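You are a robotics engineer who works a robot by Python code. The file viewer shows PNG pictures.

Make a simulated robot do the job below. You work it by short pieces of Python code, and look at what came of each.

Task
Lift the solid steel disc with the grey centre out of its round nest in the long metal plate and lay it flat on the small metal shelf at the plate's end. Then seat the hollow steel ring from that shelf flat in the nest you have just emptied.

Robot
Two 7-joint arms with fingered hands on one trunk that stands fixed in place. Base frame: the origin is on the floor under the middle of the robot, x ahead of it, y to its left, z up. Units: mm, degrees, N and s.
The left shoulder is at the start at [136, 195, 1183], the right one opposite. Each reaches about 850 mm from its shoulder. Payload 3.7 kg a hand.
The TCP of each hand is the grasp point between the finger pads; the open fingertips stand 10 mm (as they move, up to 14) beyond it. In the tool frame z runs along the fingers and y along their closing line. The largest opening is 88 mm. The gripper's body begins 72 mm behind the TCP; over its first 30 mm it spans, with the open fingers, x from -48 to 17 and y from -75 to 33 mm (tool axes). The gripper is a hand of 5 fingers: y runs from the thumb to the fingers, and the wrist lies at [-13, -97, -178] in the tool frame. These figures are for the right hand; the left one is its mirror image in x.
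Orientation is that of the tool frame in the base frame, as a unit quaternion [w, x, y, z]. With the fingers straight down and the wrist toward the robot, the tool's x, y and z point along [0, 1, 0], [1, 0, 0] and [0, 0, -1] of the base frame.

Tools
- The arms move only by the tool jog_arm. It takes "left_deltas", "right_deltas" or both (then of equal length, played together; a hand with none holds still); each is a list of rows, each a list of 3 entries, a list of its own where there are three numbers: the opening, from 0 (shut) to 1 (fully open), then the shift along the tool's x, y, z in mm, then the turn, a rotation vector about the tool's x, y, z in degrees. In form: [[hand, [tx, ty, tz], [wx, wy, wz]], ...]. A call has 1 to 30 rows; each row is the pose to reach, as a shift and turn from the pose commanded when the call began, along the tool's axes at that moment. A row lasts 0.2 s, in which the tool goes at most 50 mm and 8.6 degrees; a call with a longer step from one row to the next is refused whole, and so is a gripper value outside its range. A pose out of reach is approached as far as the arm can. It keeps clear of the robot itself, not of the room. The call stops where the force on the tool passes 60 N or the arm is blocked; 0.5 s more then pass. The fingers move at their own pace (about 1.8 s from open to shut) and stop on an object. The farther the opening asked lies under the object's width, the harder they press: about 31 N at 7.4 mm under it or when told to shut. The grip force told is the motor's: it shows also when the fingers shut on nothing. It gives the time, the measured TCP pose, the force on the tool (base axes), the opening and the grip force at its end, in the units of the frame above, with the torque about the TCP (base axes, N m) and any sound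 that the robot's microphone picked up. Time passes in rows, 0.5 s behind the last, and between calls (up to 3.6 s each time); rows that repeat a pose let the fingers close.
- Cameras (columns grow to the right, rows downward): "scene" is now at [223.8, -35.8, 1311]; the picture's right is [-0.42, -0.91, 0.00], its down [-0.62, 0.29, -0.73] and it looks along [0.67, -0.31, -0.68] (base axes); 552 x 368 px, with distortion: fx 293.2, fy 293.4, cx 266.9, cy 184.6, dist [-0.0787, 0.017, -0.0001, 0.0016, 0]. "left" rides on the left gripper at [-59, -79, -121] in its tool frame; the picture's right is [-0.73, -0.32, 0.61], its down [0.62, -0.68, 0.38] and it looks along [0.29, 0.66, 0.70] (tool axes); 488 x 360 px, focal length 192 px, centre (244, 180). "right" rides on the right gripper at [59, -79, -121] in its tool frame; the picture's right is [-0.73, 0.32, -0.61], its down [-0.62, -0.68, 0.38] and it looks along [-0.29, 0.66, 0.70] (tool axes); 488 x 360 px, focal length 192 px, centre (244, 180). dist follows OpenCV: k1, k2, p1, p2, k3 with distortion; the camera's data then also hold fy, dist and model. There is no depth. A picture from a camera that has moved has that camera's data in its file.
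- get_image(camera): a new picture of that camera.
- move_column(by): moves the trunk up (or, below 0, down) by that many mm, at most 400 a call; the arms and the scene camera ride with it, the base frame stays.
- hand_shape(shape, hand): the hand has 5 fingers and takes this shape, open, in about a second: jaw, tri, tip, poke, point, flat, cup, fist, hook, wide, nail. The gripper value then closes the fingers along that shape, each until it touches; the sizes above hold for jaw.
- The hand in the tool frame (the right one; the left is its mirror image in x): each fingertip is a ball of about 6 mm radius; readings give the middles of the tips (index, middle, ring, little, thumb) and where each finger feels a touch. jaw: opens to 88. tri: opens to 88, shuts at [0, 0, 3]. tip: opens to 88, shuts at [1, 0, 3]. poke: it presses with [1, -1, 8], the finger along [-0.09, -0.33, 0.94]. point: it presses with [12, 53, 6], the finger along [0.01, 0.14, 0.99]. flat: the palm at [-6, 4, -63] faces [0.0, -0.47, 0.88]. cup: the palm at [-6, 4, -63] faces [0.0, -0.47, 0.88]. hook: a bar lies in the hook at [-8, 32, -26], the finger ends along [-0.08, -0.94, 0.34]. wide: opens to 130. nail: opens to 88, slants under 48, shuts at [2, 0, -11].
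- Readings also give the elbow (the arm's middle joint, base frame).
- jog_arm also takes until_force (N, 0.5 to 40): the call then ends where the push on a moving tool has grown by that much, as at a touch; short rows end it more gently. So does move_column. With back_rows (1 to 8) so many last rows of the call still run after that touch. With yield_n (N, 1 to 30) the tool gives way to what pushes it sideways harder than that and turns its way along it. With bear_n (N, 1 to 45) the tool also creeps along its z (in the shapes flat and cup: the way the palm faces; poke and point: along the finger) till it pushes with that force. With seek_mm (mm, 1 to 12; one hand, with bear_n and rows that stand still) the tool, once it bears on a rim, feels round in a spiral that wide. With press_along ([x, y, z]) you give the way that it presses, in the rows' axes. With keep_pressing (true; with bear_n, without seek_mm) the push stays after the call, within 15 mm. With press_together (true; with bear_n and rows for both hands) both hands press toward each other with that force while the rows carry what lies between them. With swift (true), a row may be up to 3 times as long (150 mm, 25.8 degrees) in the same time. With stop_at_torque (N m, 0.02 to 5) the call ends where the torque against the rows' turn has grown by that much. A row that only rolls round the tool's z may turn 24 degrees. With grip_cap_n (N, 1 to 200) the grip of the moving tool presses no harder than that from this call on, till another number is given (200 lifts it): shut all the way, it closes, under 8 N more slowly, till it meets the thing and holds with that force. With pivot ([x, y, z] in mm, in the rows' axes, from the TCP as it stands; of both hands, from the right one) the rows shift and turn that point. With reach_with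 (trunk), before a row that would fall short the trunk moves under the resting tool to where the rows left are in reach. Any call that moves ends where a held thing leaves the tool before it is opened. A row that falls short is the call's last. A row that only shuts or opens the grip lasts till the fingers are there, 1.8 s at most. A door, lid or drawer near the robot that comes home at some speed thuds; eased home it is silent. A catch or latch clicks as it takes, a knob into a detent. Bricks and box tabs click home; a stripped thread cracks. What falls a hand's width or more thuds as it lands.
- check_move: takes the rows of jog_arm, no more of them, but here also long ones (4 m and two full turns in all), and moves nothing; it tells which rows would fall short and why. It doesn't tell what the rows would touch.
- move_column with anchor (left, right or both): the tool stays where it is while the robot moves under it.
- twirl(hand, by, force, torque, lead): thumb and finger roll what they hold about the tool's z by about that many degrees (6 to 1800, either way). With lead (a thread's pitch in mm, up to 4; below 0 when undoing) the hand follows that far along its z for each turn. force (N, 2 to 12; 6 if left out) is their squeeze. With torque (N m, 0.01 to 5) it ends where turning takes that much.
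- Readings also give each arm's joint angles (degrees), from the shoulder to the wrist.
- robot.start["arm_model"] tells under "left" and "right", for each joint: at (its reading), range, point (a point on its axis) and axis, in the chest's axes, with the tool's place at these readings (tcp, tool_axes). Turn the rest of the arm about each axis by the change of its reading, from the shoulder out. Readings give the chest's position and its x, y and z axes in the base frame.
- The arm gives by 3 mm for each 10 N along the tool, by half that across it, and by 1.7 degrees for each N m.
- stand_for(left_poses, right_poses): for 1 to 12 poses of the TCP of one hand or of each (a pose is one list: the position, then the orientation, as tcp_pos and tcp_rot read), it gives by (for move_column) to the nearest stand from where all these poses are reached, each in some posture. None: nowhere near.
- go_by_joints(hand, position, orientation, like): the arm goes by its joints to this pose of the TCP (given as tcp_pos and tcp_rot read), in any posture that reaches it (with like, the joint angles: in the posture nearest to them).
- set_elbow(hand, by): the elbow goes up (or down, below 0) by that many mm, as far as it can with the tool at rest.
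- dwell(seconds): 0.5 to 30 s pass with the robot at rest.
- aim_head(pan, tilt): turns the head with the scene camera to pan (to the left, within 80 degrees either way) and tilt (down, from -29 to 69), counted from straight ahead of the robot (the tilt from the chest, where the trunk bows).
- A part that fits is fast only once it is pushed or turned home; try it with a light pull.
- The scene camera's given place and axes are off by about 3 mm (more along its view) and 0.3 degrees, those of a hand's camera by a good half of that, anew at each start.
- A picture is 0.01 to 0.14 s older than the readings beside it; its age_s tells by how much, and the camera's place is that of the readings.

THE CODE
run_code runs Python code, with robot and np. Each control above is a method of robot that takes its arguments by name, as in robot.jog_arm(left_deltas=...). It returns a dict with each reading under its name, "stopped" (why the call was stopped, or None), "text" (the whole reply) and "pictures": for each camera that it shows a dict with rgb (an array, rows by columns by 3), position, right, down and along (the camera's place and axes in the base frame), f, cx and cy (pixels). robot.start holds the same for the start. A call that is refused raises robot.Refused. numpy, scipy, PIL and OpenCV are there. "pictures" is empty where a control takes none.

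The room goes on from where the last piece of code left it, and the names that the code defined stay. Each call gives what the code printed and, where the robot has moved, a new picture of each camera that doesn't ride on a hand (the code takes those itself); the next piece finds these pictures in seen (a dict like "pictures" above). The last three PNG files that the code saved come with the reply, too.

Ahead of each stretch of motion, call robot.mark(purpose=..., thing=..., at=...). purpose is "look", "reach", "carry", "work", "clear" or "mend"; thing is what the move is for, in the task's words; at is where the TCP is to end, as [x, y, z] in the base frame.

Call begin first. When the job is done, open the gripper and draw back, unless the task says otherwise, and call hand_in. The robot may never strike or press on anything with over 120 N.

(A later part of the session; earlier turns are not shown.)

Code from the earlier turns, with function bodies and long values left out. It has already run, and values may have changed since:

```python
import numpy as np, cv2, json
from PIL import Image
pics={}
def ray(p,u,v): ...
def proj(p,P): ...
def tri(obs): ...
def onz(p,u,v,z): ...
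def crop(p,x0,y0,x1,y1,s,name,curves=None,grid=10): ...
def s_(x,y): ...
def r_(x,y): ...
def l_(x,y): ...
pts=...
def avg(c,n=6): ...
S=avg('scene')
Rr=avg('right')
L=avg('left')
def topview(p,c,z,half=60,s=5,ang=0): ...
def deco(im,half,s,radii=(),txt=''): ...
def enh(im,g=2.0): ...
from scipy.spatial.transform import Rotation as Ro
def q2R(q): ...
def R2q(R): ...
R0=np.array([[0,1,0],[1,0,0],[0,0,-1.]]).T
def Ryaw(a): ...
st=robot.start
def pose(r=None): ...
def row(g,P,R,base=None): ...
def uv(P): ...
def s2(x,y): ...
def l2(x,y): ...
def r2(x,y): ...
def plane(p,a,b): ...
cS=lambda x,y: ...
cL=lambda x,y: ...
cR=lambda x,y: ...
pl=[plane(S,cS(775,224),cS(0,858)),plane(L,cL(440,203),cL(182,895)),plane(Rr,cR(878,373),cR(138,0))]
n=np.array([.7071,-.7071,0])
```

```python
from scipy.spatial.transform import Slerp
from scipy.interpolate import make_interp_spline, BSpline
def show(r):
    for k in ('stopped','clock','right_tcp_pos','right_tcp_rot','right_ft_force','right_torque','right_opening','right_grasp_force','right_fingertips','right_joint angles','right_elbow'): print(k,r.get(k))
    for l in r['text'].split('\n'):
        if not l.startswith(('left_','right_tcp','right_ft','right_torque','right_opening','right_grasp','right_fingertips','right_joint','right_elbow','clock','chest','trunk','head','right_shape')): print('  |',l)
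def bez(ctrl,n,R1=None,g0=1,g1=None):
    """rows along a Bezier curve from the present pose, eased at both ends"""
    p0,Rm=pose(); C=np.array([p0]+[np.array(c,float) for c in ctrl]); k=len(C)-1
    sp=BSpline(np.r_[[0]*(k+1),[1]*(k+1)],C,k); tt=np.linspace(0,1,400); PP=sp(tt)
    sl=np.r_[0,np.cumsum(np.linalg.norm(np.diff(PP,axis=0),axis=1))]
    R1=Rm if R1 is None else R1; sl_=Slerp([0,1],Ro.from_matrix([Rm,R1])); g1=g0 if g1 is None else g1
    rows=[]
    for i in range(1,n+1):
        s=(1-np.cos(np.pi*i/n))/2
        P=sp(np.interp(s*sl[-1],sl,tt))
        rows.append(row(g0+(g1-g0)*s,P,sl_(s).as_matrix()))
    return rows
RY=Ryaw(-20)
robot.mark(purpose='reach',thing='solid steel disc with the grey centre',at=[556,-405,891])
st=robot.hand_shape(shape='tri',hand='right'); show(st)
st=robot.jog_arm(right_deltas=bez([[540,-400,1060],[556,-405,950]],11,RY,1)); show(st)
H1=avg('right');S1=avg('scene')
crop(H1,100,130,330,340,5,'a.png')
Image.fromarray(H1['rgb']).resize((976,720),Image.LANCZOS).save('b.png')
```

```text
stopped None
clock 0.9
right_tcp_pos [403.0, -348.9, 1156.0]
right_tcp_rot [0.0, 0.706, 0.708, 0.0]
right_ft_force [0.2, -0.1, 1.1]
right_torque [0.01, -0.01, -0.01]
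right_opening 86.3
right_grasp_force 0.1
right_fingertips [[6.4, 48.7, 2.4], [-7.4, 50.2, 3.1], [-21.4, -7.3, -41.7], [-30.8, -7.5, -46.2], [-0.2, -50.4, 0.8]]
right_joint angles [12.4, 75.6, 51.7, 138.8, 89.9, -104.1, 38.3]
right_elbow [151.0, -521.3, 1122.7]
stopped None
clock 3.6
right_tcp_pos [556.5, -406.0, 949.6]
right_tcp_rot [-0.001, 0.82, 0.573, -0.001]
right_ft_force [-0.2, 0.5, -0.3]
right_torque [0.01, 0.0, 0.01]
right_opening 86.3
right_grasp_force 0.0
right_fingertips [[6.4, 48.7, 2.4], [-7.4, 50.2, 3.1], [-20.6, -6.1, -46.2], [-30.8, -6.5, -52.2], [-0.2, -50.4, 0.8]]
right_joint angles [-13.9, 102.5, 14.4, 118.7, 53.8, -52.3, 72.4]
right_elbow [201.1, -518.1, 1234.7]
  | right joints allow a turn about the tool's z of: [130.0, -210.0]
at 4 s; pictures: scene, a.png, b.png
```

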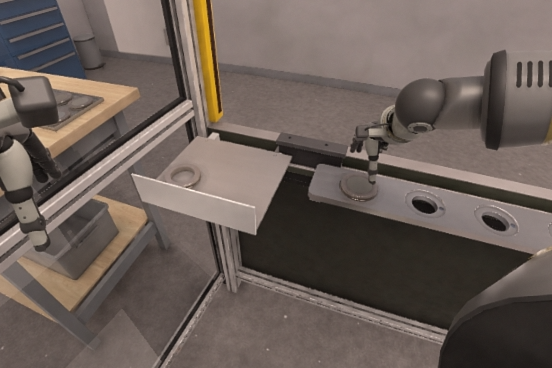

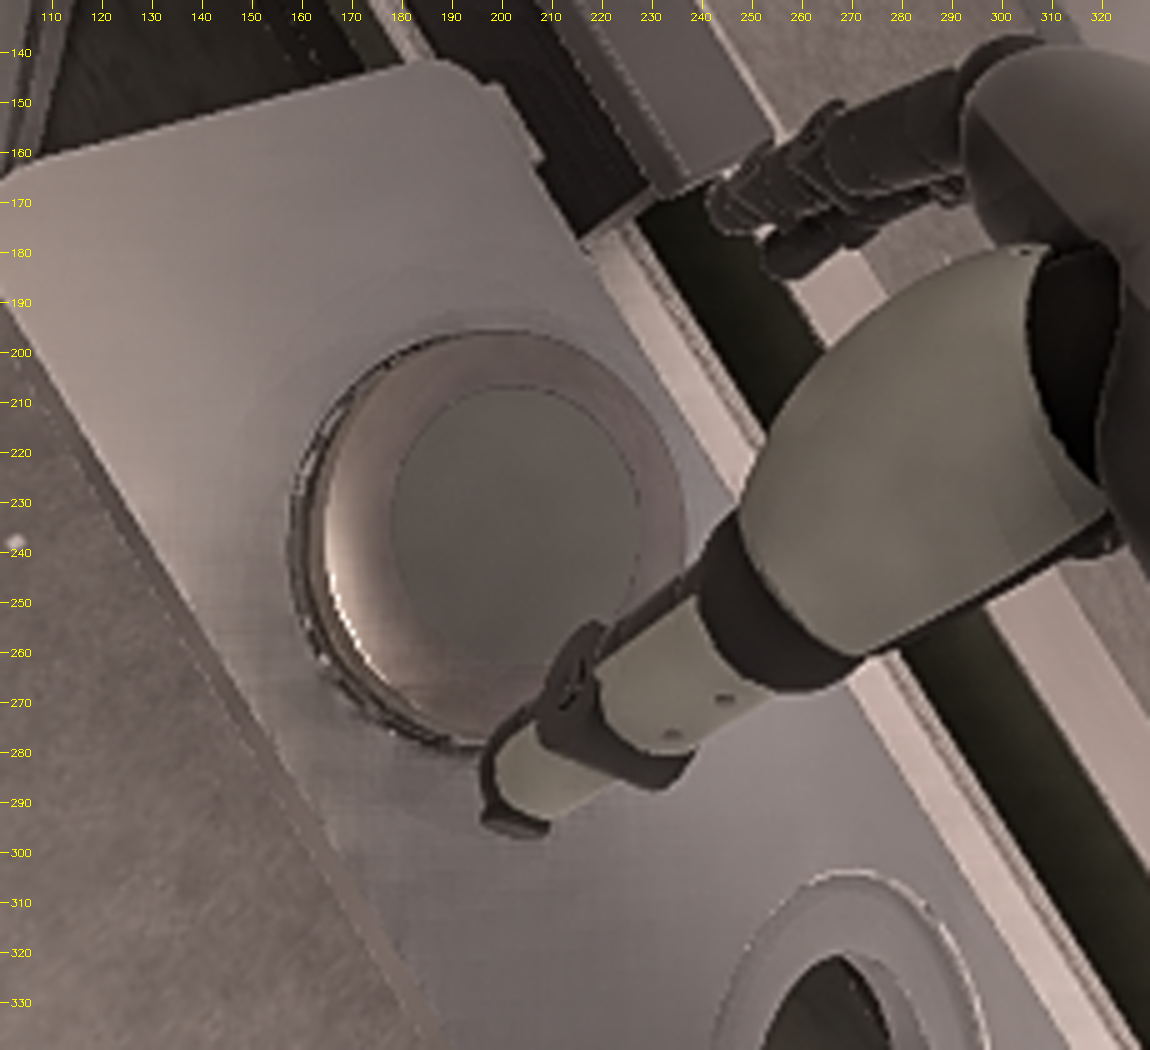

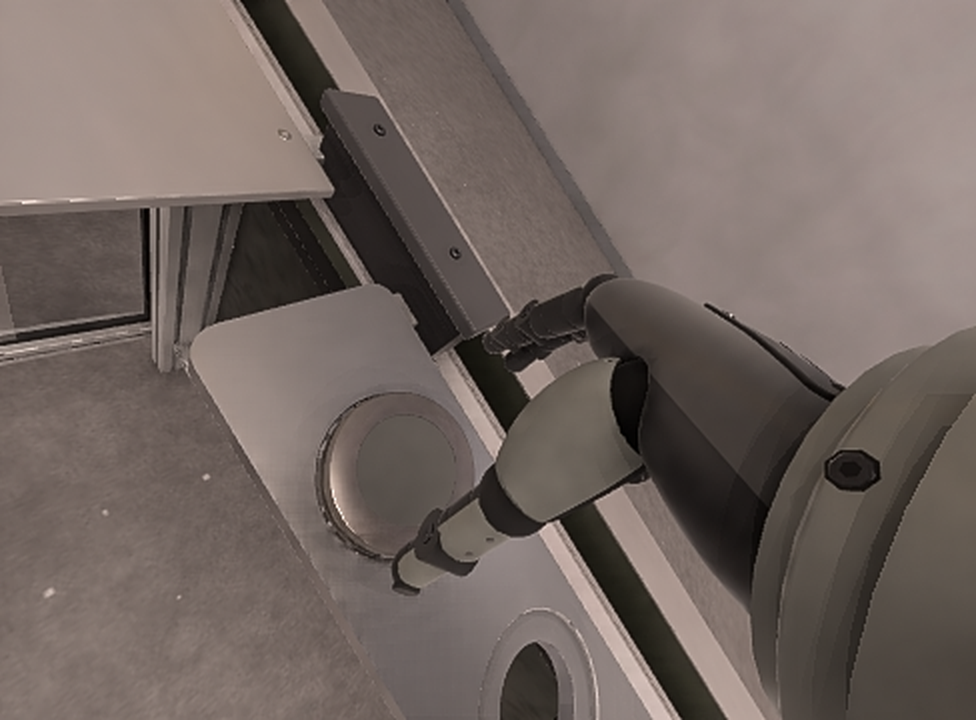

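```python
def cropE(p,x0,y0,x1,y1,s,name,curves=None,g=2.0,grid=10):
    q=dict(p);sub=p['rgb'][y0:y1,x0:x1];m=np.median(sub.reshape(-1,3),0)
    q['rgb']=np.clip((p['rgb']-m)*g+130,0,255).astype(np.uint8);crop(q,x0,y0,x1,y1,s,name,curves,grid)
cropE(H1,150,188,245,288,10,'a.png',g=2.5)
cropE(H1,230,295,310,360,10,'b.png',g=2.5)
cropE(H1,120,35,260,180,7,'c.png',g=1.5)
print({k:v for k,v in H1.items() if k!='rgb'},{k:v for k,v in S1.items() if k!='rgb'})
```

```text
{'position': array([ 504. , -324. , 1071.1]), 'right': array([ 0.0547, -0.7935,  0.606 ]), 'down': array([-0.8553, -0.3504, -0.3817]), 'along': array([ 0.5153, -0.4974, -0.6979]), 'f': 191.7, 'cx': 244.0, 'cy': 180.0, 'age_s': 0.023} {'position': array([ 226.4,  -35.6, 1308.4]), 'right': array([-4.228e-01, -9.062e-01,  2.000e-04]), 'down': array([-0.6154,  0.287 , -0.7341]), 'along': array([ 0.6651, -0.3105, -0.6791]), 'f': 293.2, 'cx': 266.9, 'cy': 184.6, 'fy': 293.4, 'dist': array([-0.0787,  0.017 , -0.0001,  0.0016,  0.    ]), 'model': 'radial', 'age_s': 0.042}
at 4 s; pictures: a.png, b.png, c.png
```

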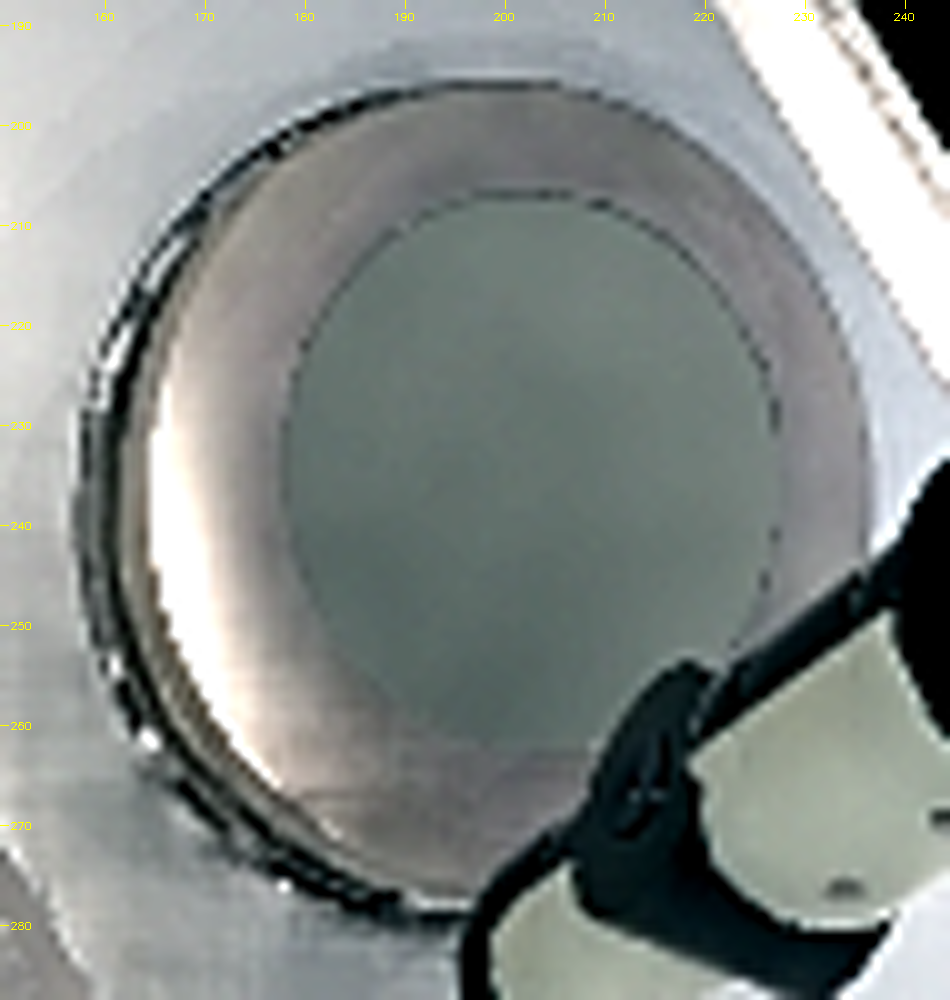

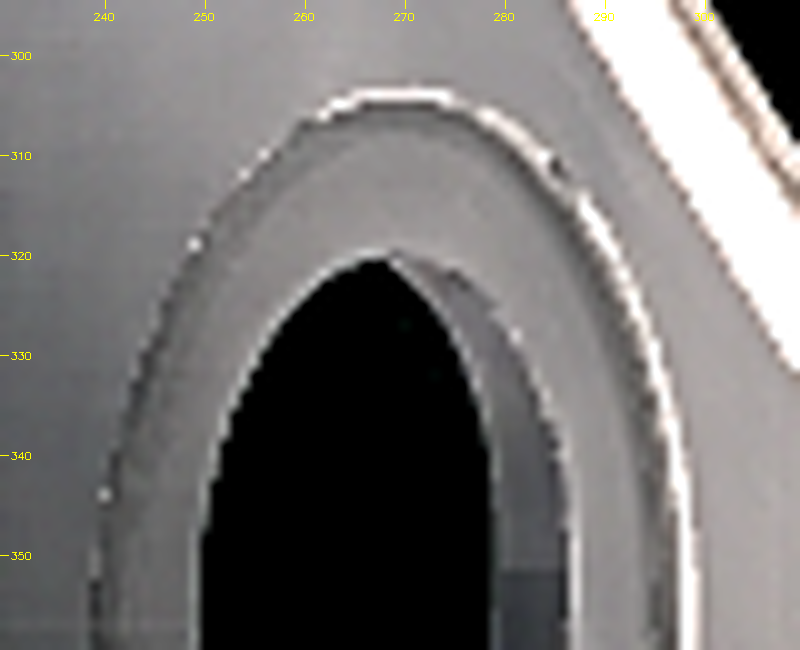

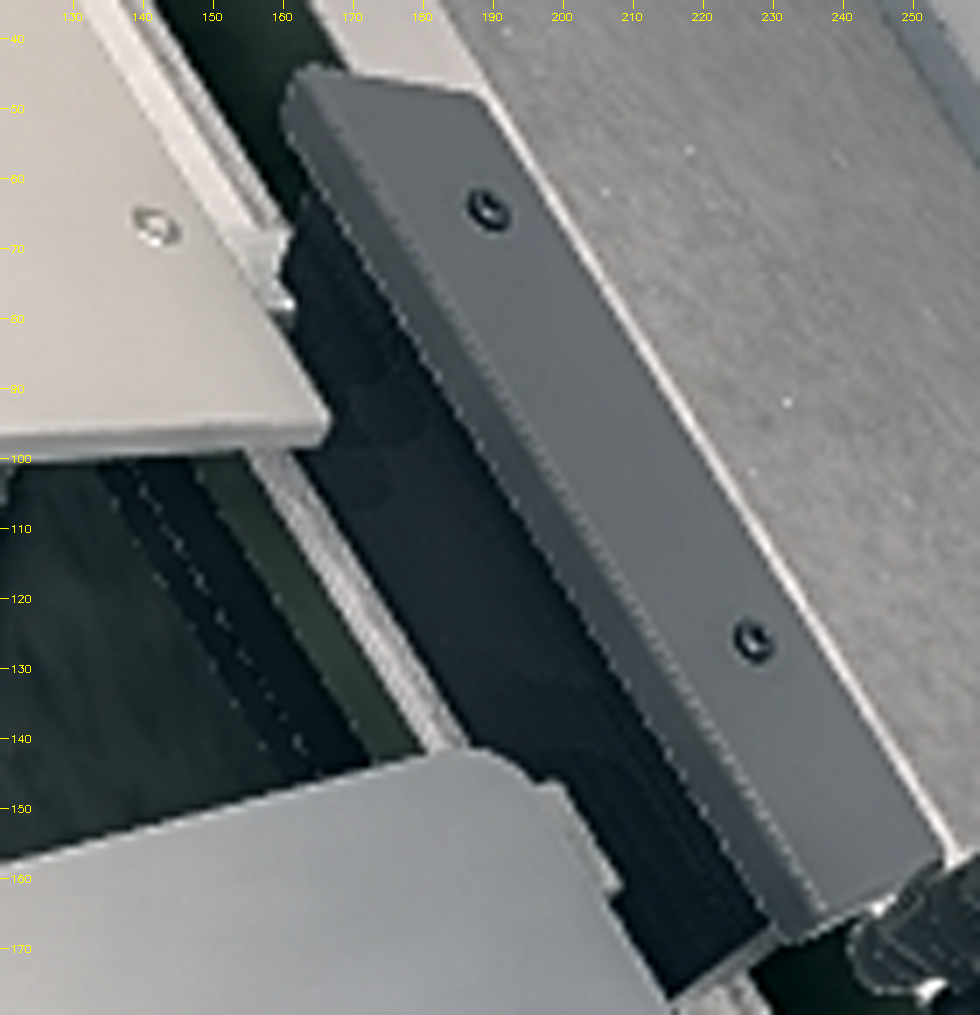

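```python
from scipy.optimize import least_squares
def px(x0,y0,s,L_): return [(x0+x/s-.5,y0+y/s-.5) for x,y in L_]
grey=px(150,188,10,[(520,193),(600,203),(690,258),(750,345),(777,430),(783,490),(765,585),(735,640),(560,748),(500,745),(284,490),(292,370),(330,297),(380,245),(440,207)])
outer=px(150,188,10,[(500,85),(600,95),(700,143),(790,237),(845,345),(872,470)])
outerL=px(150,188,10,[(150,440),(150,540),(180,650),(230,735),(290,805)])
nest=px(150,188,10,[(400,85),(300,120),(220,180),(140,275),(90,385),(73,520),(90,640),(135,750),(210,840),(300,900),(400,925)])
gap=px(150,188,10,[(120,440),(112,540),(135,660),(190,760),(270,850)])
def fitc(p,U,z):
    P=np.array([onz(p,u,v,z)[:2] for u,v in U]);A=np.c_[2*P,np.ones(len(P))];s=np.linalg.lstsq(A,(P**2).sum(1),rcond=None)[0]
    r=np.sqrt(s[2]+s[0]**2+s[1]**2);return s[:2].round(2),round(r,2),np.std(np.linalg.norm(P-s[:2],axis=1)).round(2)
for z in (885,889,893): print(z,fitc(H1,grey,z),fitc(H1,outer+outerL,z),fitc(H1,nest,z-8))
gc=fitc(H1,grey,889)[0]
hc=proj(H1,[*gc,889])[0]
h_=lambda x,y:(H1,120+x/7-.5,35+y/7-.5)
obs=dict(pts)
obs={k:[({id(pics['scene']):S,id(pics['left']):L,id(pics['right']):Rr}.get(id(p),p),u,v) for p,u,v in o] for k,o in pts.items() if k not in('wall bot L','ring')}
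obs['disc']=[(S,*proj(S,[555.9,-405.7,889.4])[0]),(Rr,*proj(Rr,[555.9,-407.7,889.4])[0]),(H1,*hc)]
obs['hole1'].append(h_(489,209));obs['hole2'].append(h_(753,641));obs['shelf far R'].append(h_(330,417))
obs['screwFR']=[s_(747,153),r_(586,627),l_(765,127),h_(156,227)]
obs['ring']=[(S,*proj(S,[735.3,-71.4,901])[0]),(Rr,*proj(Rr,[739.0,-70.0,901])[0]),(L,*proj(L,[742.0,-72.0,901])[0])]
def kind(p):
    c=np.array(p['position'])
    return 0 if 'dist' in p else (1 if c[1]>0 else 2)
def corr(p,e):
    B=np.array([p['right'],p['down'],p['along']]).T
    B2=B@Ro.from_rotvec(np.radians(e[3:])).as_matrix();q=dict(p)
    q['position']=np.array(p['position'])+B@e[:3];q['right'],q['down'],q['along']=B2.T;return q
sig=np.array([[2,2,3.5,.25,.25,.25],[1.2,1.2,2,.2,.2,.2],[1.2,1.2,2,.2,.2,.2]])
def BA(obs):
    keys=list(obs);X0=np.array([tri(obs[k])[0] for k in keys])
    def f(x):
        E=x[:18].reshape(3,6);X=x[18:].reshape(-1,3);r=[(E/sig).ravel()]
        for k,P in zip(keys,X):
            for p,u,v in obs[k]: r.append((proj(corr(p,E[kind(p)]),P)[0]-[u,v])/.4)
        return np.concatenate(r)
    s=least_squares(f,np.r_[np.zeros(18),X0.ravel()],loss='soft_l1',diff_step=None)
    sd=np.sqrt(np.diag(np.linalg.inv(s.jac.T@s.jac)))
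    E=s.x[:18].reshape(3,6);X=dict(zip(keys,s.x[18:].reshape(-1,3)))
    print(E.round(2))
    for i,k in enumerate(keys): print(k,X[k].round(1),sd[18+3*i:21+3*i].round(1),[np.linalg.norm(proj(corr(p,E[kind(p)]),X[k])[0]-[u,v]).round(1).item() for p,u,v in obs[k]])
    return E,X
E,X=BA(obs)
```

```text
885 (array([ 557.74, -410.62]), np.float64(28.52), np.float64(0.18)) (array([ 557.87, -410.68]), np.float64(41.04), np.float64(0.21)) (array([ 556.98, -409.52]), np.float64(43.91), np.float64(0.32))
889 (array([ 556.59, -408.75]), np.float64(27.91), np.float64(0.18)) (array([ 556.71, -408.82]), np.float64(40.16), np.float64(0.21)) (array([ 555.88, -407.76]), np.float64(43.01), np.float64(0.31))
893 (array([ 555.43, -406.89]), np.float64(27.29), np.float64(0.17)) (array([ 555.55, -406.95]), np.float64(39.27), np.float64(0.21)) (array([ 554.79, -406.  ]), np.float64(42.1), np.float64(0.3))
[[-1.   -1.32 -9.83  0.29  0.09  0.09]
 [ 0.44 -0.28  2.92 -0.13 -0.03 -0.33]
 [ 0.25  0.94 -0.58  0.2   0.2   0.06]]
wall top L [727.8  26.4 949.2] [4.  1.9 3.5] [0.1, 0.2, 0.4]
wall top R [ 542.9 -159.5  949.2] [2.  1.2 2.7] [0.3, 0.1, 0.1]
wall bot R [ 542.3 -159.5  872.5] [2.1 1.3 3.3] [0.2, 0.3, 0.4]
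shelf far R [ 713.  -329.4  887.7] [2.9 1.5 3. ] [0.1, 0.2, 0.2, 0.2]
shelf far L [ 899.5 -142.7  888.2] [5.5 1.7 4.1] [0.4, 0.1, 0.2]
disc [ 554.6 -406.9  895.2] [1.6 1.8 2.8] [0.2, 0.2, 0.1]
hole1 [ 744.7 -338.7  920.2] [3.5 1.6 2.8] [0.2, 0.1, 0.1]
hole2 [ 680.1 -401.9  920.7] [3.9 2.4 3.7] [0.1, 0.2, 0.2]
screwFR [ 734.2 -293.8  887.3] [2.9 1.4 2.8] [0.2, 0.2, 0.3, 0.2]
ring [741.7 -70.1 902.3] [3.7 1.5 3.7] [0.4, 0.2, 0.1]
at 4 s; pictures: none, as the robot has not moved
```

```python
H1c=corr(H1,E[2])
print(fitc(H1c,grey,895),fitc(H1c,outer+outerL,894.5),[fitc(H1c,nest,z) for z in (887,885,883)])
c=fitc(H1c,grey,895)[0]
G=np.r_[c,0]+RY@np.array([.4,.5,0]); print(G)
robot.mark(purpose='reach',thing='solid steel disc with the grey centre',at=[G[0],G[1],894])
st=robot.jog_arm(right_deltas=bez([[G[0],G[1],912]],4,RY,1)); show(st)
H2=avg('right')
cropE(H2,140,160,300,320,6,'a.png',g=1.5)
```

```text
(array([ 554.76, -406.91]), np.float64(27.11), np.float64(0.17)) (array([ 555.02, -407.23]), np.float64(39.16), np.float64(0.21)) [(array([ 554.14, -406.03]), np.float64(41.8), np.float64(0.31)), (array([ 554.69, -406.92]), np.float64(42.26), np.float64(0.32)), (array([ 555.25, -407.81]), np.float64(42.71), np.float64(0.32))]
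[ 555.36665437 -406.70513302    0.        ]
stopped None
clock 4.8
right_tcp_pos [555.0, -406.8, 913.0]
right_tcp_rot [0.002, 0.82, 0.573, 0.002]
right_ft_force [0.7, 0.0, -0.2]
right_torque [0.0, -0.02, 0.01]
right_opening 86.3
right_grasp_force 0.0
right_fingertips [[6.4, 48.7, 2.4], [-7.4, 50.2, 3.1], [-20.6, -6.1, -46.2], [-30.8, -6.5, -52.2], [-0.2, -50.4, 0.8]]
right_joint angles [-22.7, 104.3, 15.7, 117.4, 46.4, -47.6, 79.7]
right_elbow [218.3, -516.0, 1233.2]
  | right joints allow a turn about the tool's z of: [140.0, -30.0]
at 5 s; pictures: scene, a.png
```

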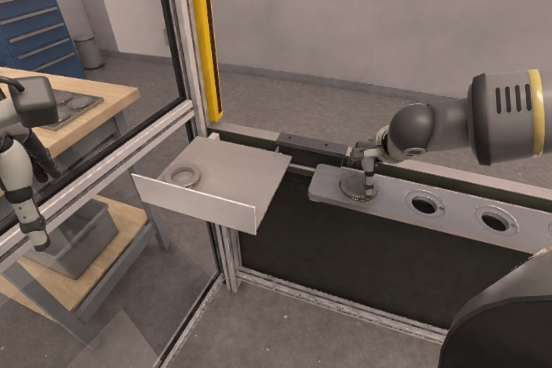

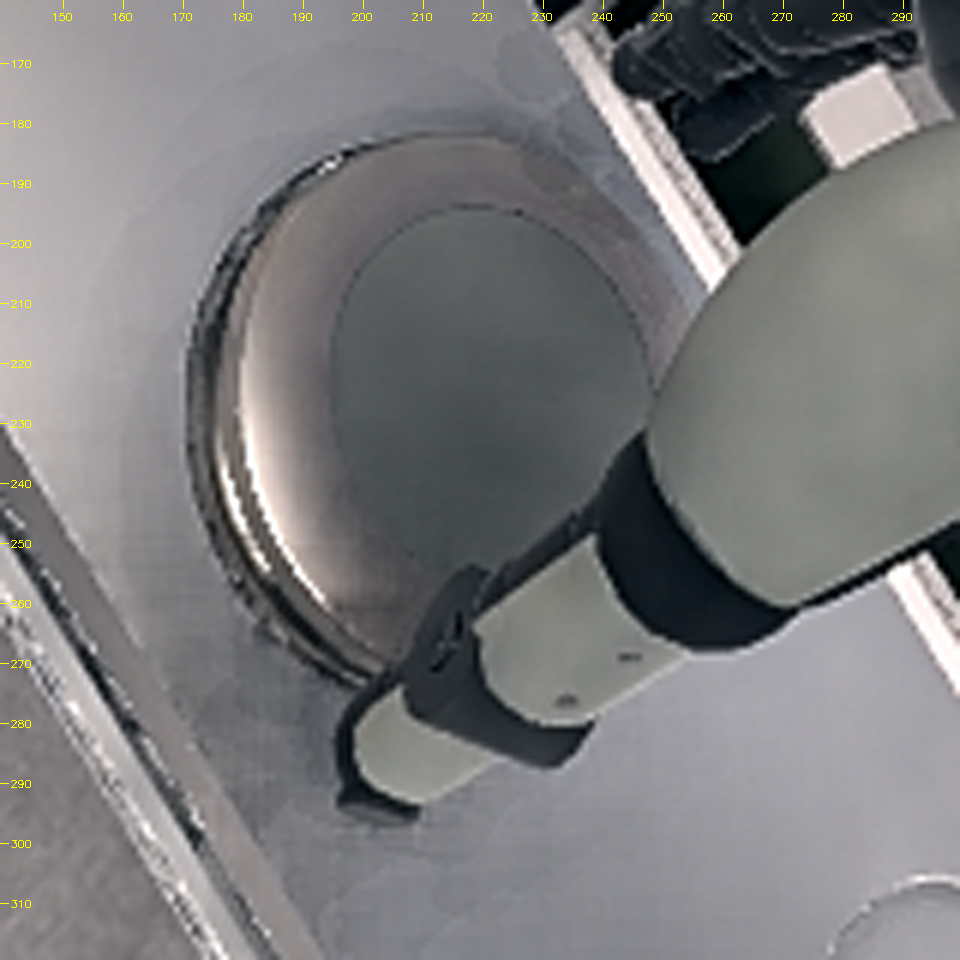

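```python
grey2=px(140,160,6,[(470,205),(530,217),(590,265),(630,325),(650,380),(420,215),(375,250),(345,305),(331,380),(340,450),(365,510)])
H2c=corr(H2,E[2])
for z in (891,893,895,897,899): print(z,fitc(H1c,grey,z),fitc(H2c,grey2,z))
def circ(c,r,z,n=72):
    t=np.linspace(0,2*np.pi,n,endpoint=False);return np.c_[c[0]+r*np.cos(t),c[1]+r*np.sin(t),np.full(n,z)]
p0,Rm=pose();tips=np.array(st['right_fingertips'])@Rm.T+p0
def ball(p,C,r=6):
    d=C-p['position'];d/=np.linalg.norm(d);a=np.cross(d,[0,0,1]);a/=np.linalg.norm(a);b=np.cross(d,a);t=np.linspace(0,2*np.pi,24);return C+r*(np.outer(np.cos(t),a)+np.outer(np.sin(t),b))
cropE(H2c,140,150,300,320,6,'a.png',[(circ(c,27.1,895),(0,255,0)),(circ(c,39,894.5),(255,0,0)),(circ(c,42.2,885),(0,255,255))]+[(ball(H2c,tips[i]),(255,255,0)) for i in (0,1,4)],g=1.5)
```

```text
891 (array([ 555.94, -408.79]), np.float64(27.72), np.float64(0.17)) (array([ 556.26, -408.55]), np.float64(27.74), np.float64(0.41))
893 (array([ 555.35, -407.85]), np.float64(27.41), np.float64(0.17)) (array([ 555.49, -407.37]), np.float64(27.35), np.float64(0.41))
895 (array([ 554.76, -406.91]), np.float64(27.11), np.float64(0.17)) (array([ 554.72, -406.18]), np.float64(26.96), np.float64(0.4))
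897 (array([ 554.17, -405.97]), np.float64(26.8), np.float64(0.17)) (array([ 553.95, -405.  ]), np.float64(26.57), np.float64(0.4))
899 (array([ 553.59, -405.04]), np.float64(26.49), np.float64(0.16)) (array([ 553.19, -403.81]), np.float64(26.18), np.float64(0.39))
at 5 s; pictures: a.png
```

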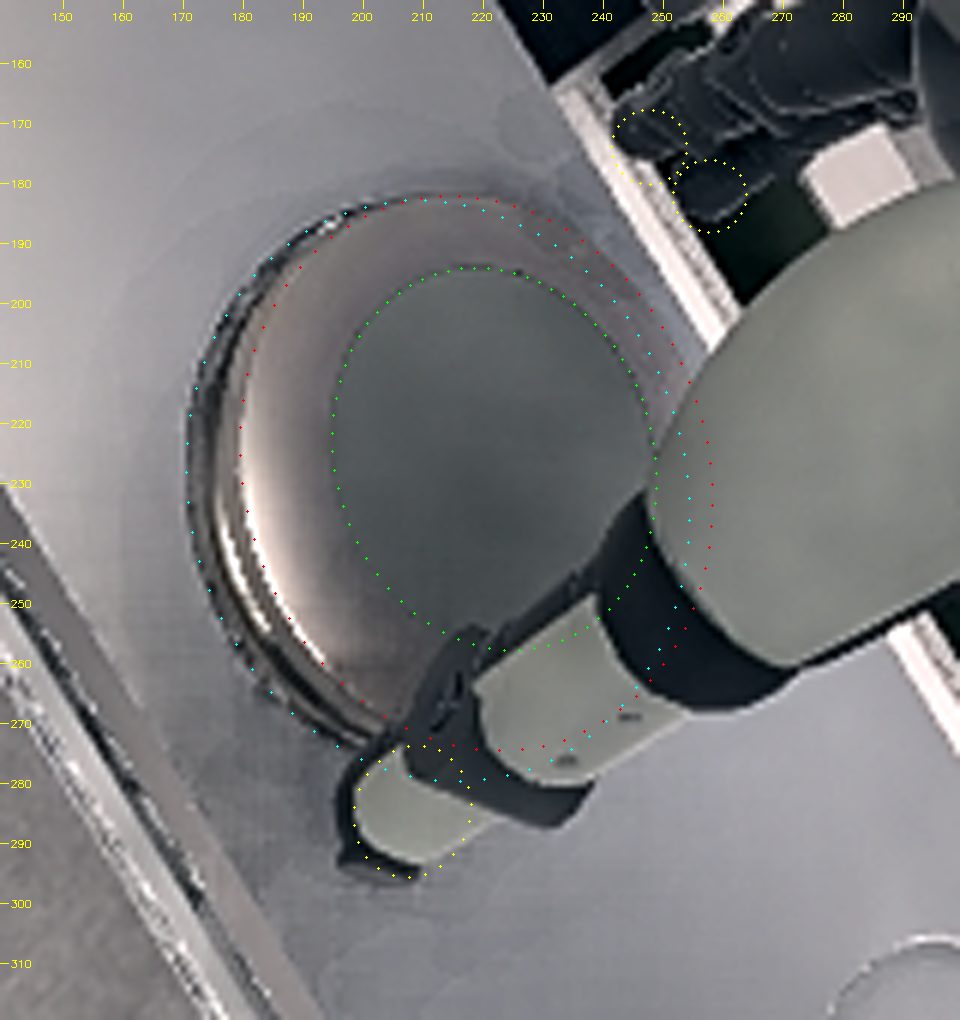

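```python
G=np.array([555.7,-407.0,0])
p0,Rm=pose()
rows=[row(1,[G[0],G[1],z],RY) for z in (908,903,899,896,894,892,890,888,886)]
st=robot.jog_arm(right_deltas=rows,until_force=3); show(st)
H3=avg('right',3);H3c=corr(H3,E[2])
cropE(H3c,140,150,300,320,6,'a.png',[(circ(c,27.1,895),(0,255,0)),(circ(c,39,894.5),(255,0,0)),(circ(c,42.2,885),(0,255,255))],g=1.5)
```

```text
stopped stopped in row 8 (right hand): the force on the tool changed by as much as was asked; the commanded pose now lies on the row's line, as far along as the tool got
clock 6.8
right_tcp_pos [556.0, -406.4, 894.0]
right_tcp_rot [-0.001, 0.82, 0.572, -0.001]
right_ft_force [-0.5, -0.4, 1.5]
right_torque [0.01, -0.06, -0.03]
right_opening 86.3
right_grasp_force 0.1
right_fingertips [[6.4, 48.7, 2.4], [-7.4, 50.2, 3.1], [-20.6, -6.1, -46.2], [-30.8, -6.5, -52.2], [-0.2, -50.4, 0.8]]
right_joint angles [-28.0, 106.1, 17.1, 116.0, 43.5, -45.2, 83.6]
right_elbow [227.2, -512.6, 1231.7]
  | right_touch: [-, [-9.1, 52.4, 9.9], -, -, -]
  | right joints allow a turn about the tool's z of: [140.0, -30.0]
  | stopped in row 8 (right hand): the force on the tool changed by as much as was asked; the commanded pose now lies on the row's line, as far along as the tool got
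at 7 s; pictures: scene, a.png
```

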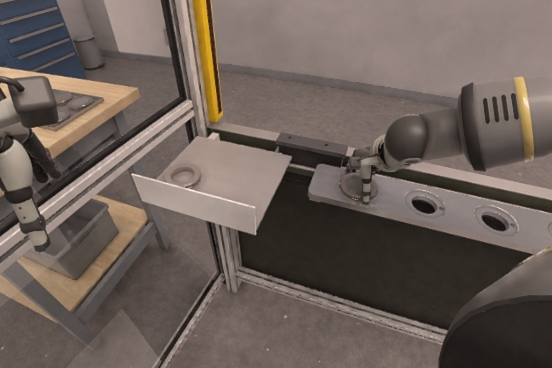

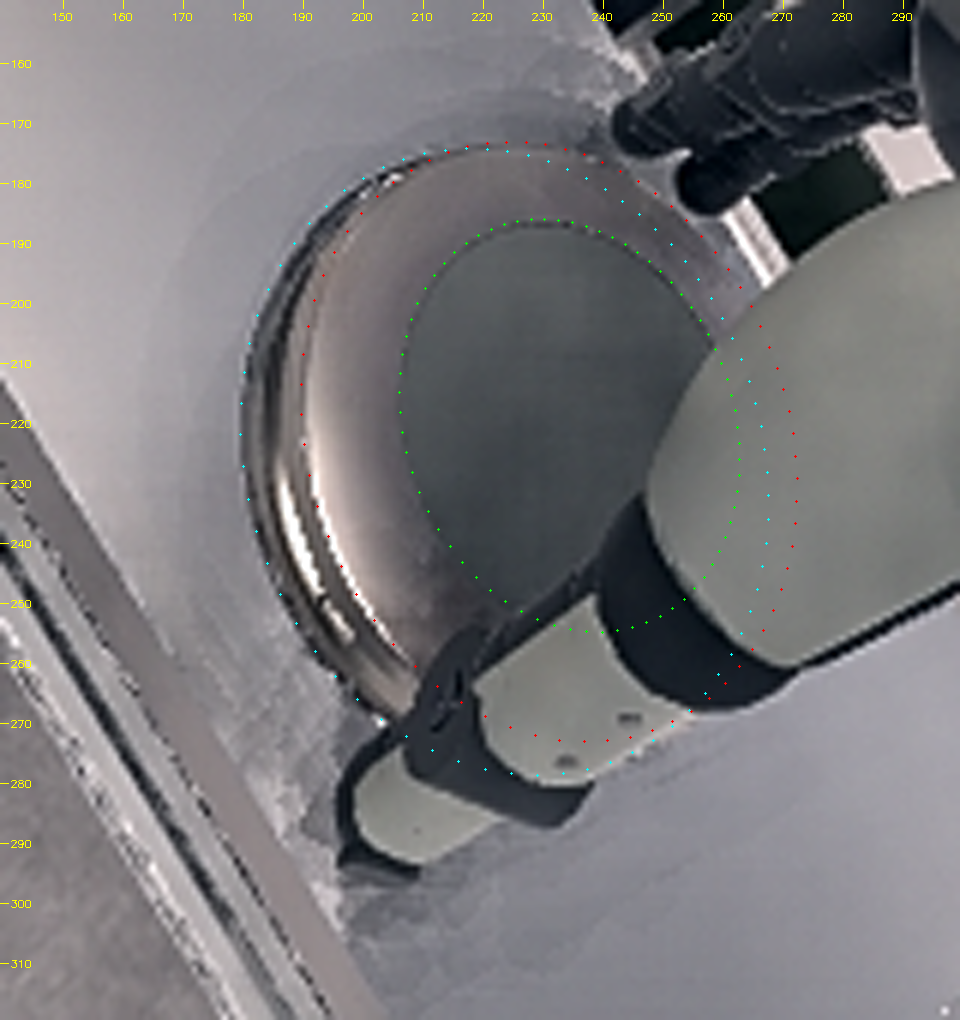

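```python
st=robot.jog_arm(right_deltas=[[.88,[0,0,-.8],[0,0,0]],[.75,[0,0,-.8],[0,0,0]],[.75,[0,0,-.8],[0,0,0]]]); show(st)
H4=avg('right',3);H4c=corr(H4,E[2]);st_grasp=st
cropE(H4c,140,150,300,320,6,'a.png',[(circ(c,27.1,894),(0,255,0)),(circ(c,39,893.5),(255,0,0)),(circ(c,42.2,884),(0,255,255))],g=1.5)
```

```text
stopped None
clock 8.2
right_tcp_pos [555.5, -406.1, 894.3]
right_tcp_rot [-0.001, 0.82, 0.572, -0.001]
right_ft_force [-1.5, 1.3, 0.1]
right_torque [-0.02, 0.02, 0.0]
right_opening 73.1
right_grasp_force 30.0
right_fingertips [[7.9, 41.2, 3.7], [-7.5, 41.9, 3.0], [-21.1, -7.1, -47.7], [-29.6, -7.5, -54.5], [1.2, -42.0, 2.9]]
right_joint angles [-27.8, 106.0, 17.0, 116.1, 43.8, -45.2, 83.4]
right_elbow [230.2, -510.9, 1230.0]
  | right_mean force: [0.3, -0.04, 0.21]
  | right_touch: [[7.5, 38.0, 3.2], [-7.7, 38.5, 3.5], -, -, [-0.2, -39.3, 1.4]]
  | right joints allow a turn about the tool's z of: [140.0, -30.0]
at 8 s; pictures: scene, a.png
```

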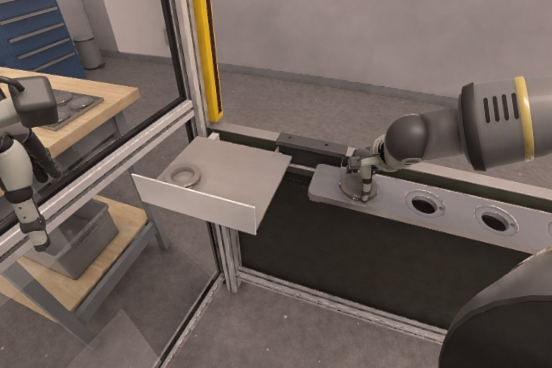

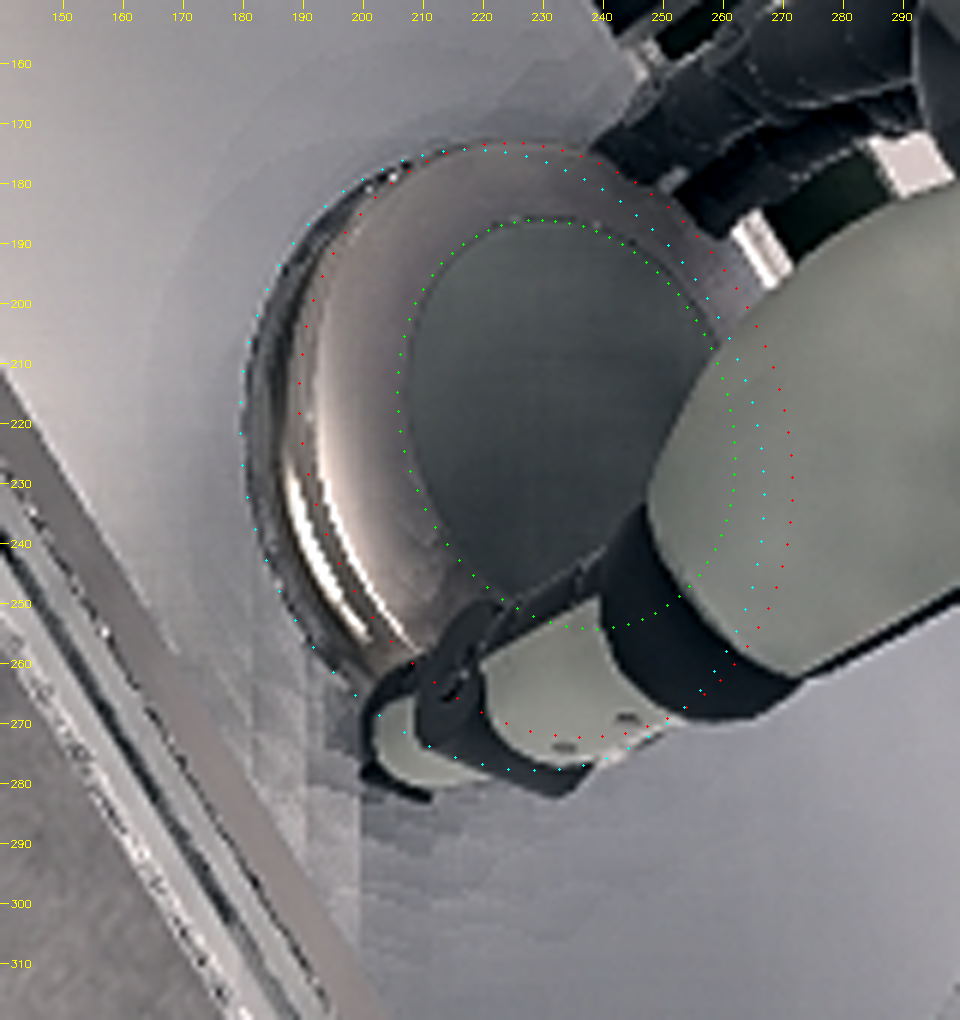

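```python
Dt=np.array([689.,-196.,0])
robot.mark(purpose='carry',thing='solid steel disc with the grey centre',at=[689,-196,899])
p0,Rm=pose()
st=robot.jog_arm(right_deltas=[[.75,[0,0,-d],[0,0,0]] for d in (2,6,13,21,28,32)]); show(st)
H5=avg('right',3);H5c=corr(H5,E[2])
cropE(H5c,140,150,300,320,6,'a.png',g=1.5)
S5=avg('scene',3);crop(S5,300,120,420,220,7,'b.png')
```

```text
stopped None
clock 9.8
right_tcp_pos [555.5, -407.4, 926.2]
right_tcp_rot [-0.002, 0.82, 0.572, -0.001]
right_ft_force [-0.7, -0.4, -3.6]
right_torque [0.04, -0.02, 0.02]
right_opening 73.8
right_grasp_force 31.1
right_fingertips [[7.9, 41.2, 3.7], [-7.5, 41.9, 3.0], [-21.3, -4.1, -56.2], [-30.4, -5.0, -58.6], [-0.3, -41.9, 2.3]]
right_joint angles [-19.2, 103.7, 14.8, 117.7, 49.9, -49.0, 76.5]
right_elbow [210.8, -514.3, 1236.8]
  | right_touch: [[6.7, 38.0, 3.3], [-6.6, 38.7, 3.3], -, -, [-0.3, -39.3, 0.6]]
  | right joints allow a turn about the tool's z of: [140.0, -30.0]
at 10 s; pictures: scene, a.png, b.png
```

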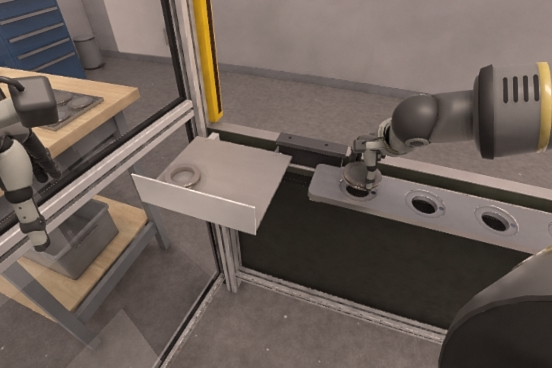

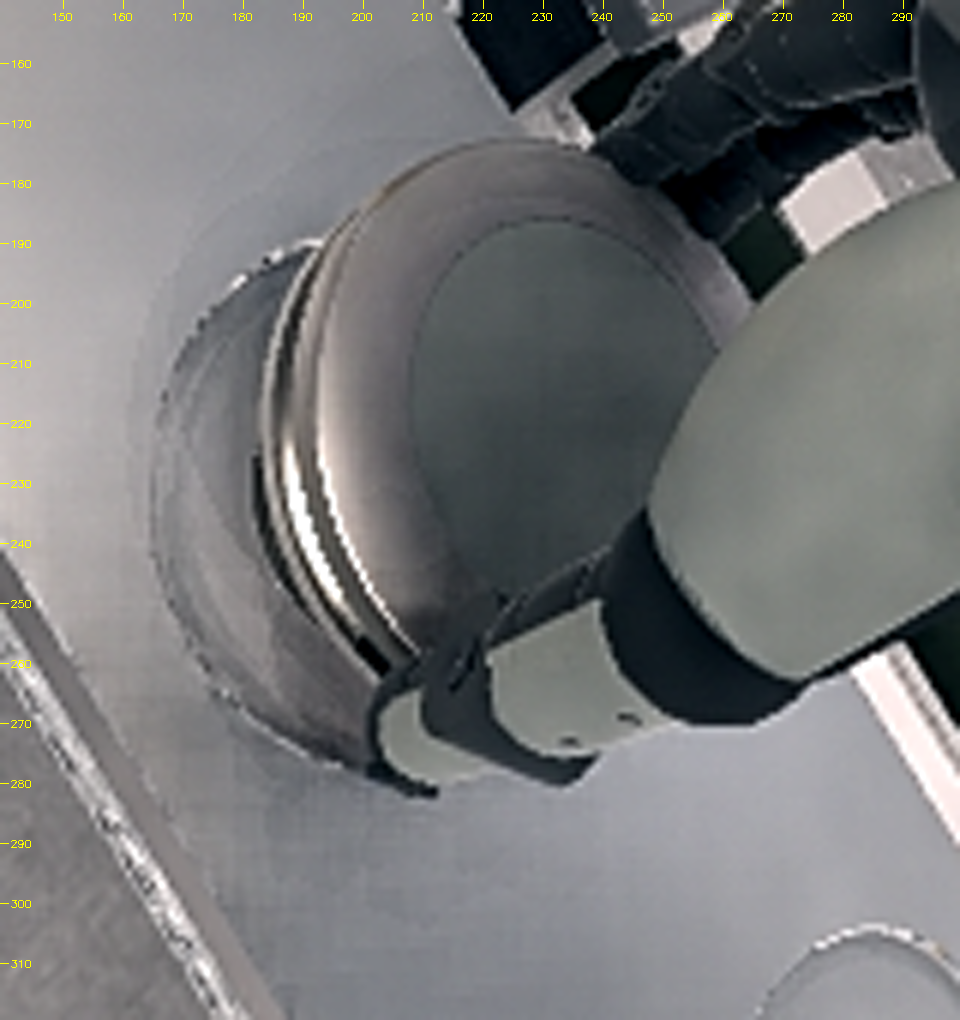

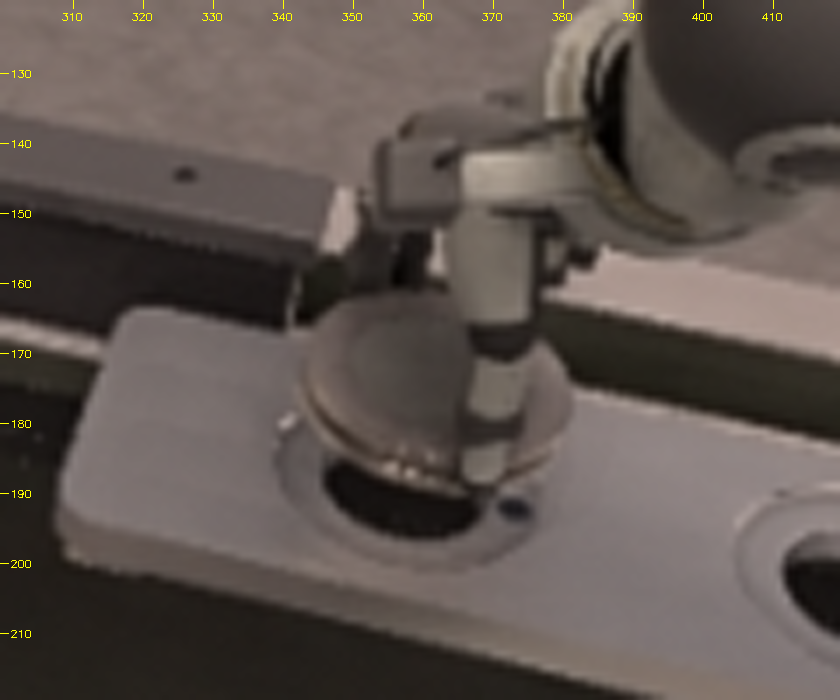

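```python
st=robot.jog_arm(right_deltas=bez([[580,-355,945],[689,-196,950],[689,-196,935],[689,-196,910]],12,RY,.75)); show(st)
H6=avg('right',3);H6c=corr(H6,E[2])
Image.fromarray(H6['rgb']).resize((976,720),Image.LANCZOS).save('a.png')
L6=avg('left',3);crop(L6,270,0,488,160,5,'b.png')
```

```text
stopped None
clock 12.7
right_tcp_pos [688.8, -194.6, 908.2]
right_tcp_rot [0.002, 0.817, 0.577, 0.0]
right_ft_force [-0.1, -0.8, -2.6]
right_torque [0.0, -0.02, 0.02]
right_opening 73.3
right_grasp_force 31.5
right_fingertips [[7.9, 41.2, 3.7], [-7.3, 42.0, 3.3], [-21.3, -4.1, -56.2], [-30.6, -5.3, -59.8], [1.5, -41.8, 2.6]]
right_joint angles [-53.9, 145.7, 45.8, 98.4, 57.3, -53.9, 100.8]
right_elbow [415.3, -363.7, 1253.4]
  | right_touch: [[7.0, 37.9, 3.0], [-7.1, 39.0, 3.2], -, -, [0.9, -39.3, 1.3]]
  | right joints allow a turn about the tool's z of: [20.0, -40.0]
at 13 s; pictures: scene, a.png, b.png
```

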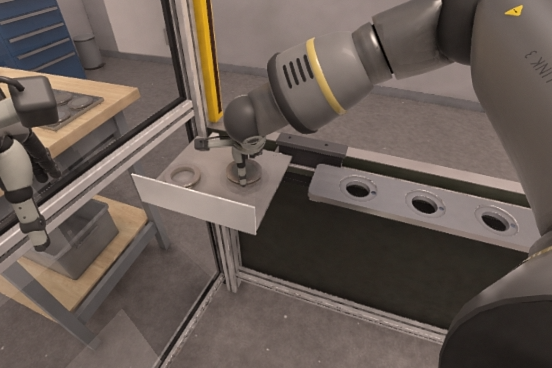

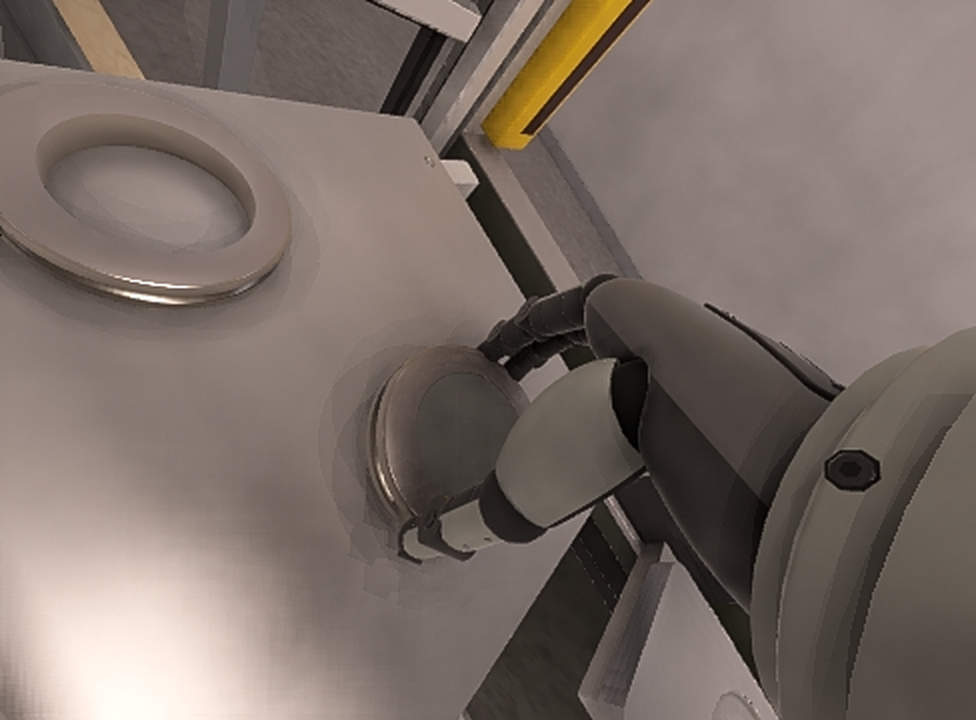

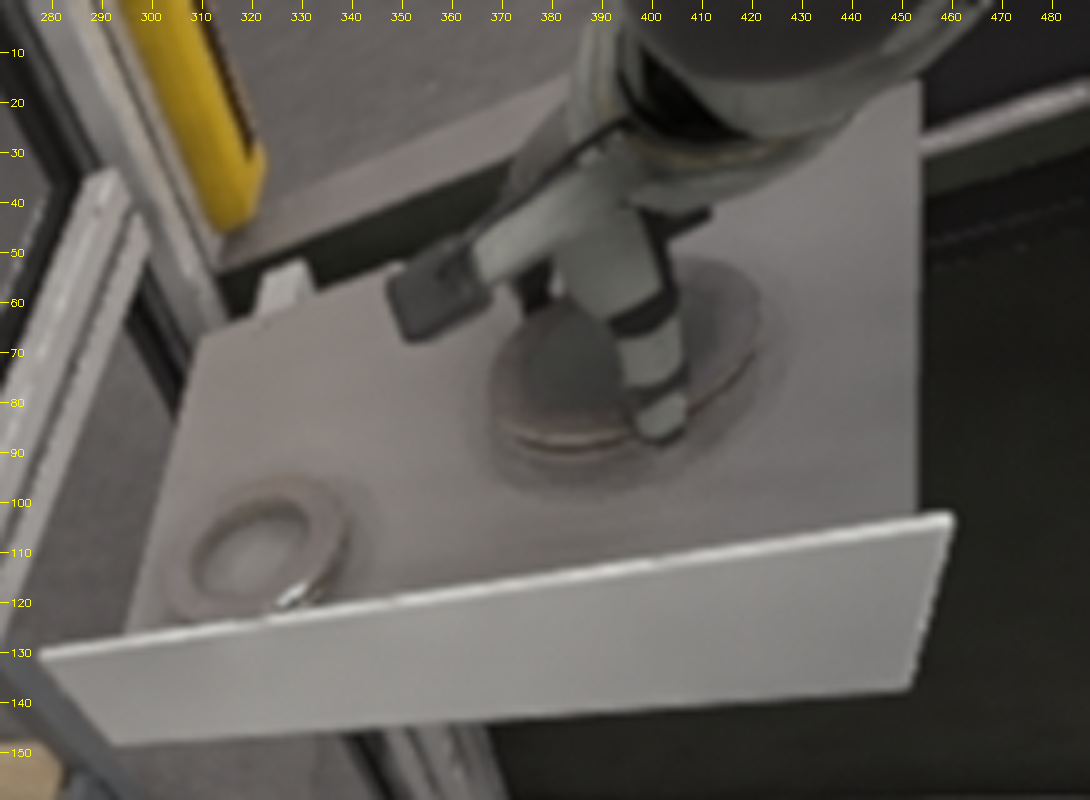

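```python
rows=[[.75,[0,0,d],[0,0,0]] for d in (3,5,7,9,11,13,15)]
print(robot.check_move(right_deltas=rows)['text'])
st=robot.jog_arm(right_deltas=rows,until_force=5); show(st)
H7=avg('right',4);H7c=corr(H7,E[2])
cropE(H6,0,30,160,165,7,'a.png',g=2)
cropE(H7,140,150,300,320,6,'b.png',g=1.5)
```

```text
every row is in reach
right fingertips at the last pose, as now bent (base frame): [[729.0, -201.0, 892.0], [725.0, -216.0, 892.0], [677.0, -213.0, 950.0], [673.0, -222.0, 955.0], [649.0, -179.0, 892.0]]
stopped None
clock 14.3
right_tcp_pos [688.1, -195.4, 896.5]
right_tcp_rot [0.002, 0.817, 0.577, 0.001]
right_ft_force [-0.3, 0.7, 2.1]
right_torque [0.02, 0.11, 0.02]
right_opening 73.3
right_grasp_force 30.8
right_fingertips [[7.9, 41.2, 3.7], [-7.3, 42.0, 3.3], [-21.3, -4.1, -56.2], [-30.6, -5.3, -59.8], [1.0, -41.7, 3.5]]
right_joint angles [-55.4, 146.1, 45.6, 97.5, 56.0, -53.2, 101.8]
right_elbow [420.4, -361.7, 1248.6]
  | right_touch: [[7.6, 38.2, 3.4], [-6.9, 38.7, 2.3], -, -, [0.4, -38.9, 1.3]]
  | right joints allow a turn about the tool's z of: [20.0, -40.0]
at 14 s; pictures: scene, a.png, b.png
```

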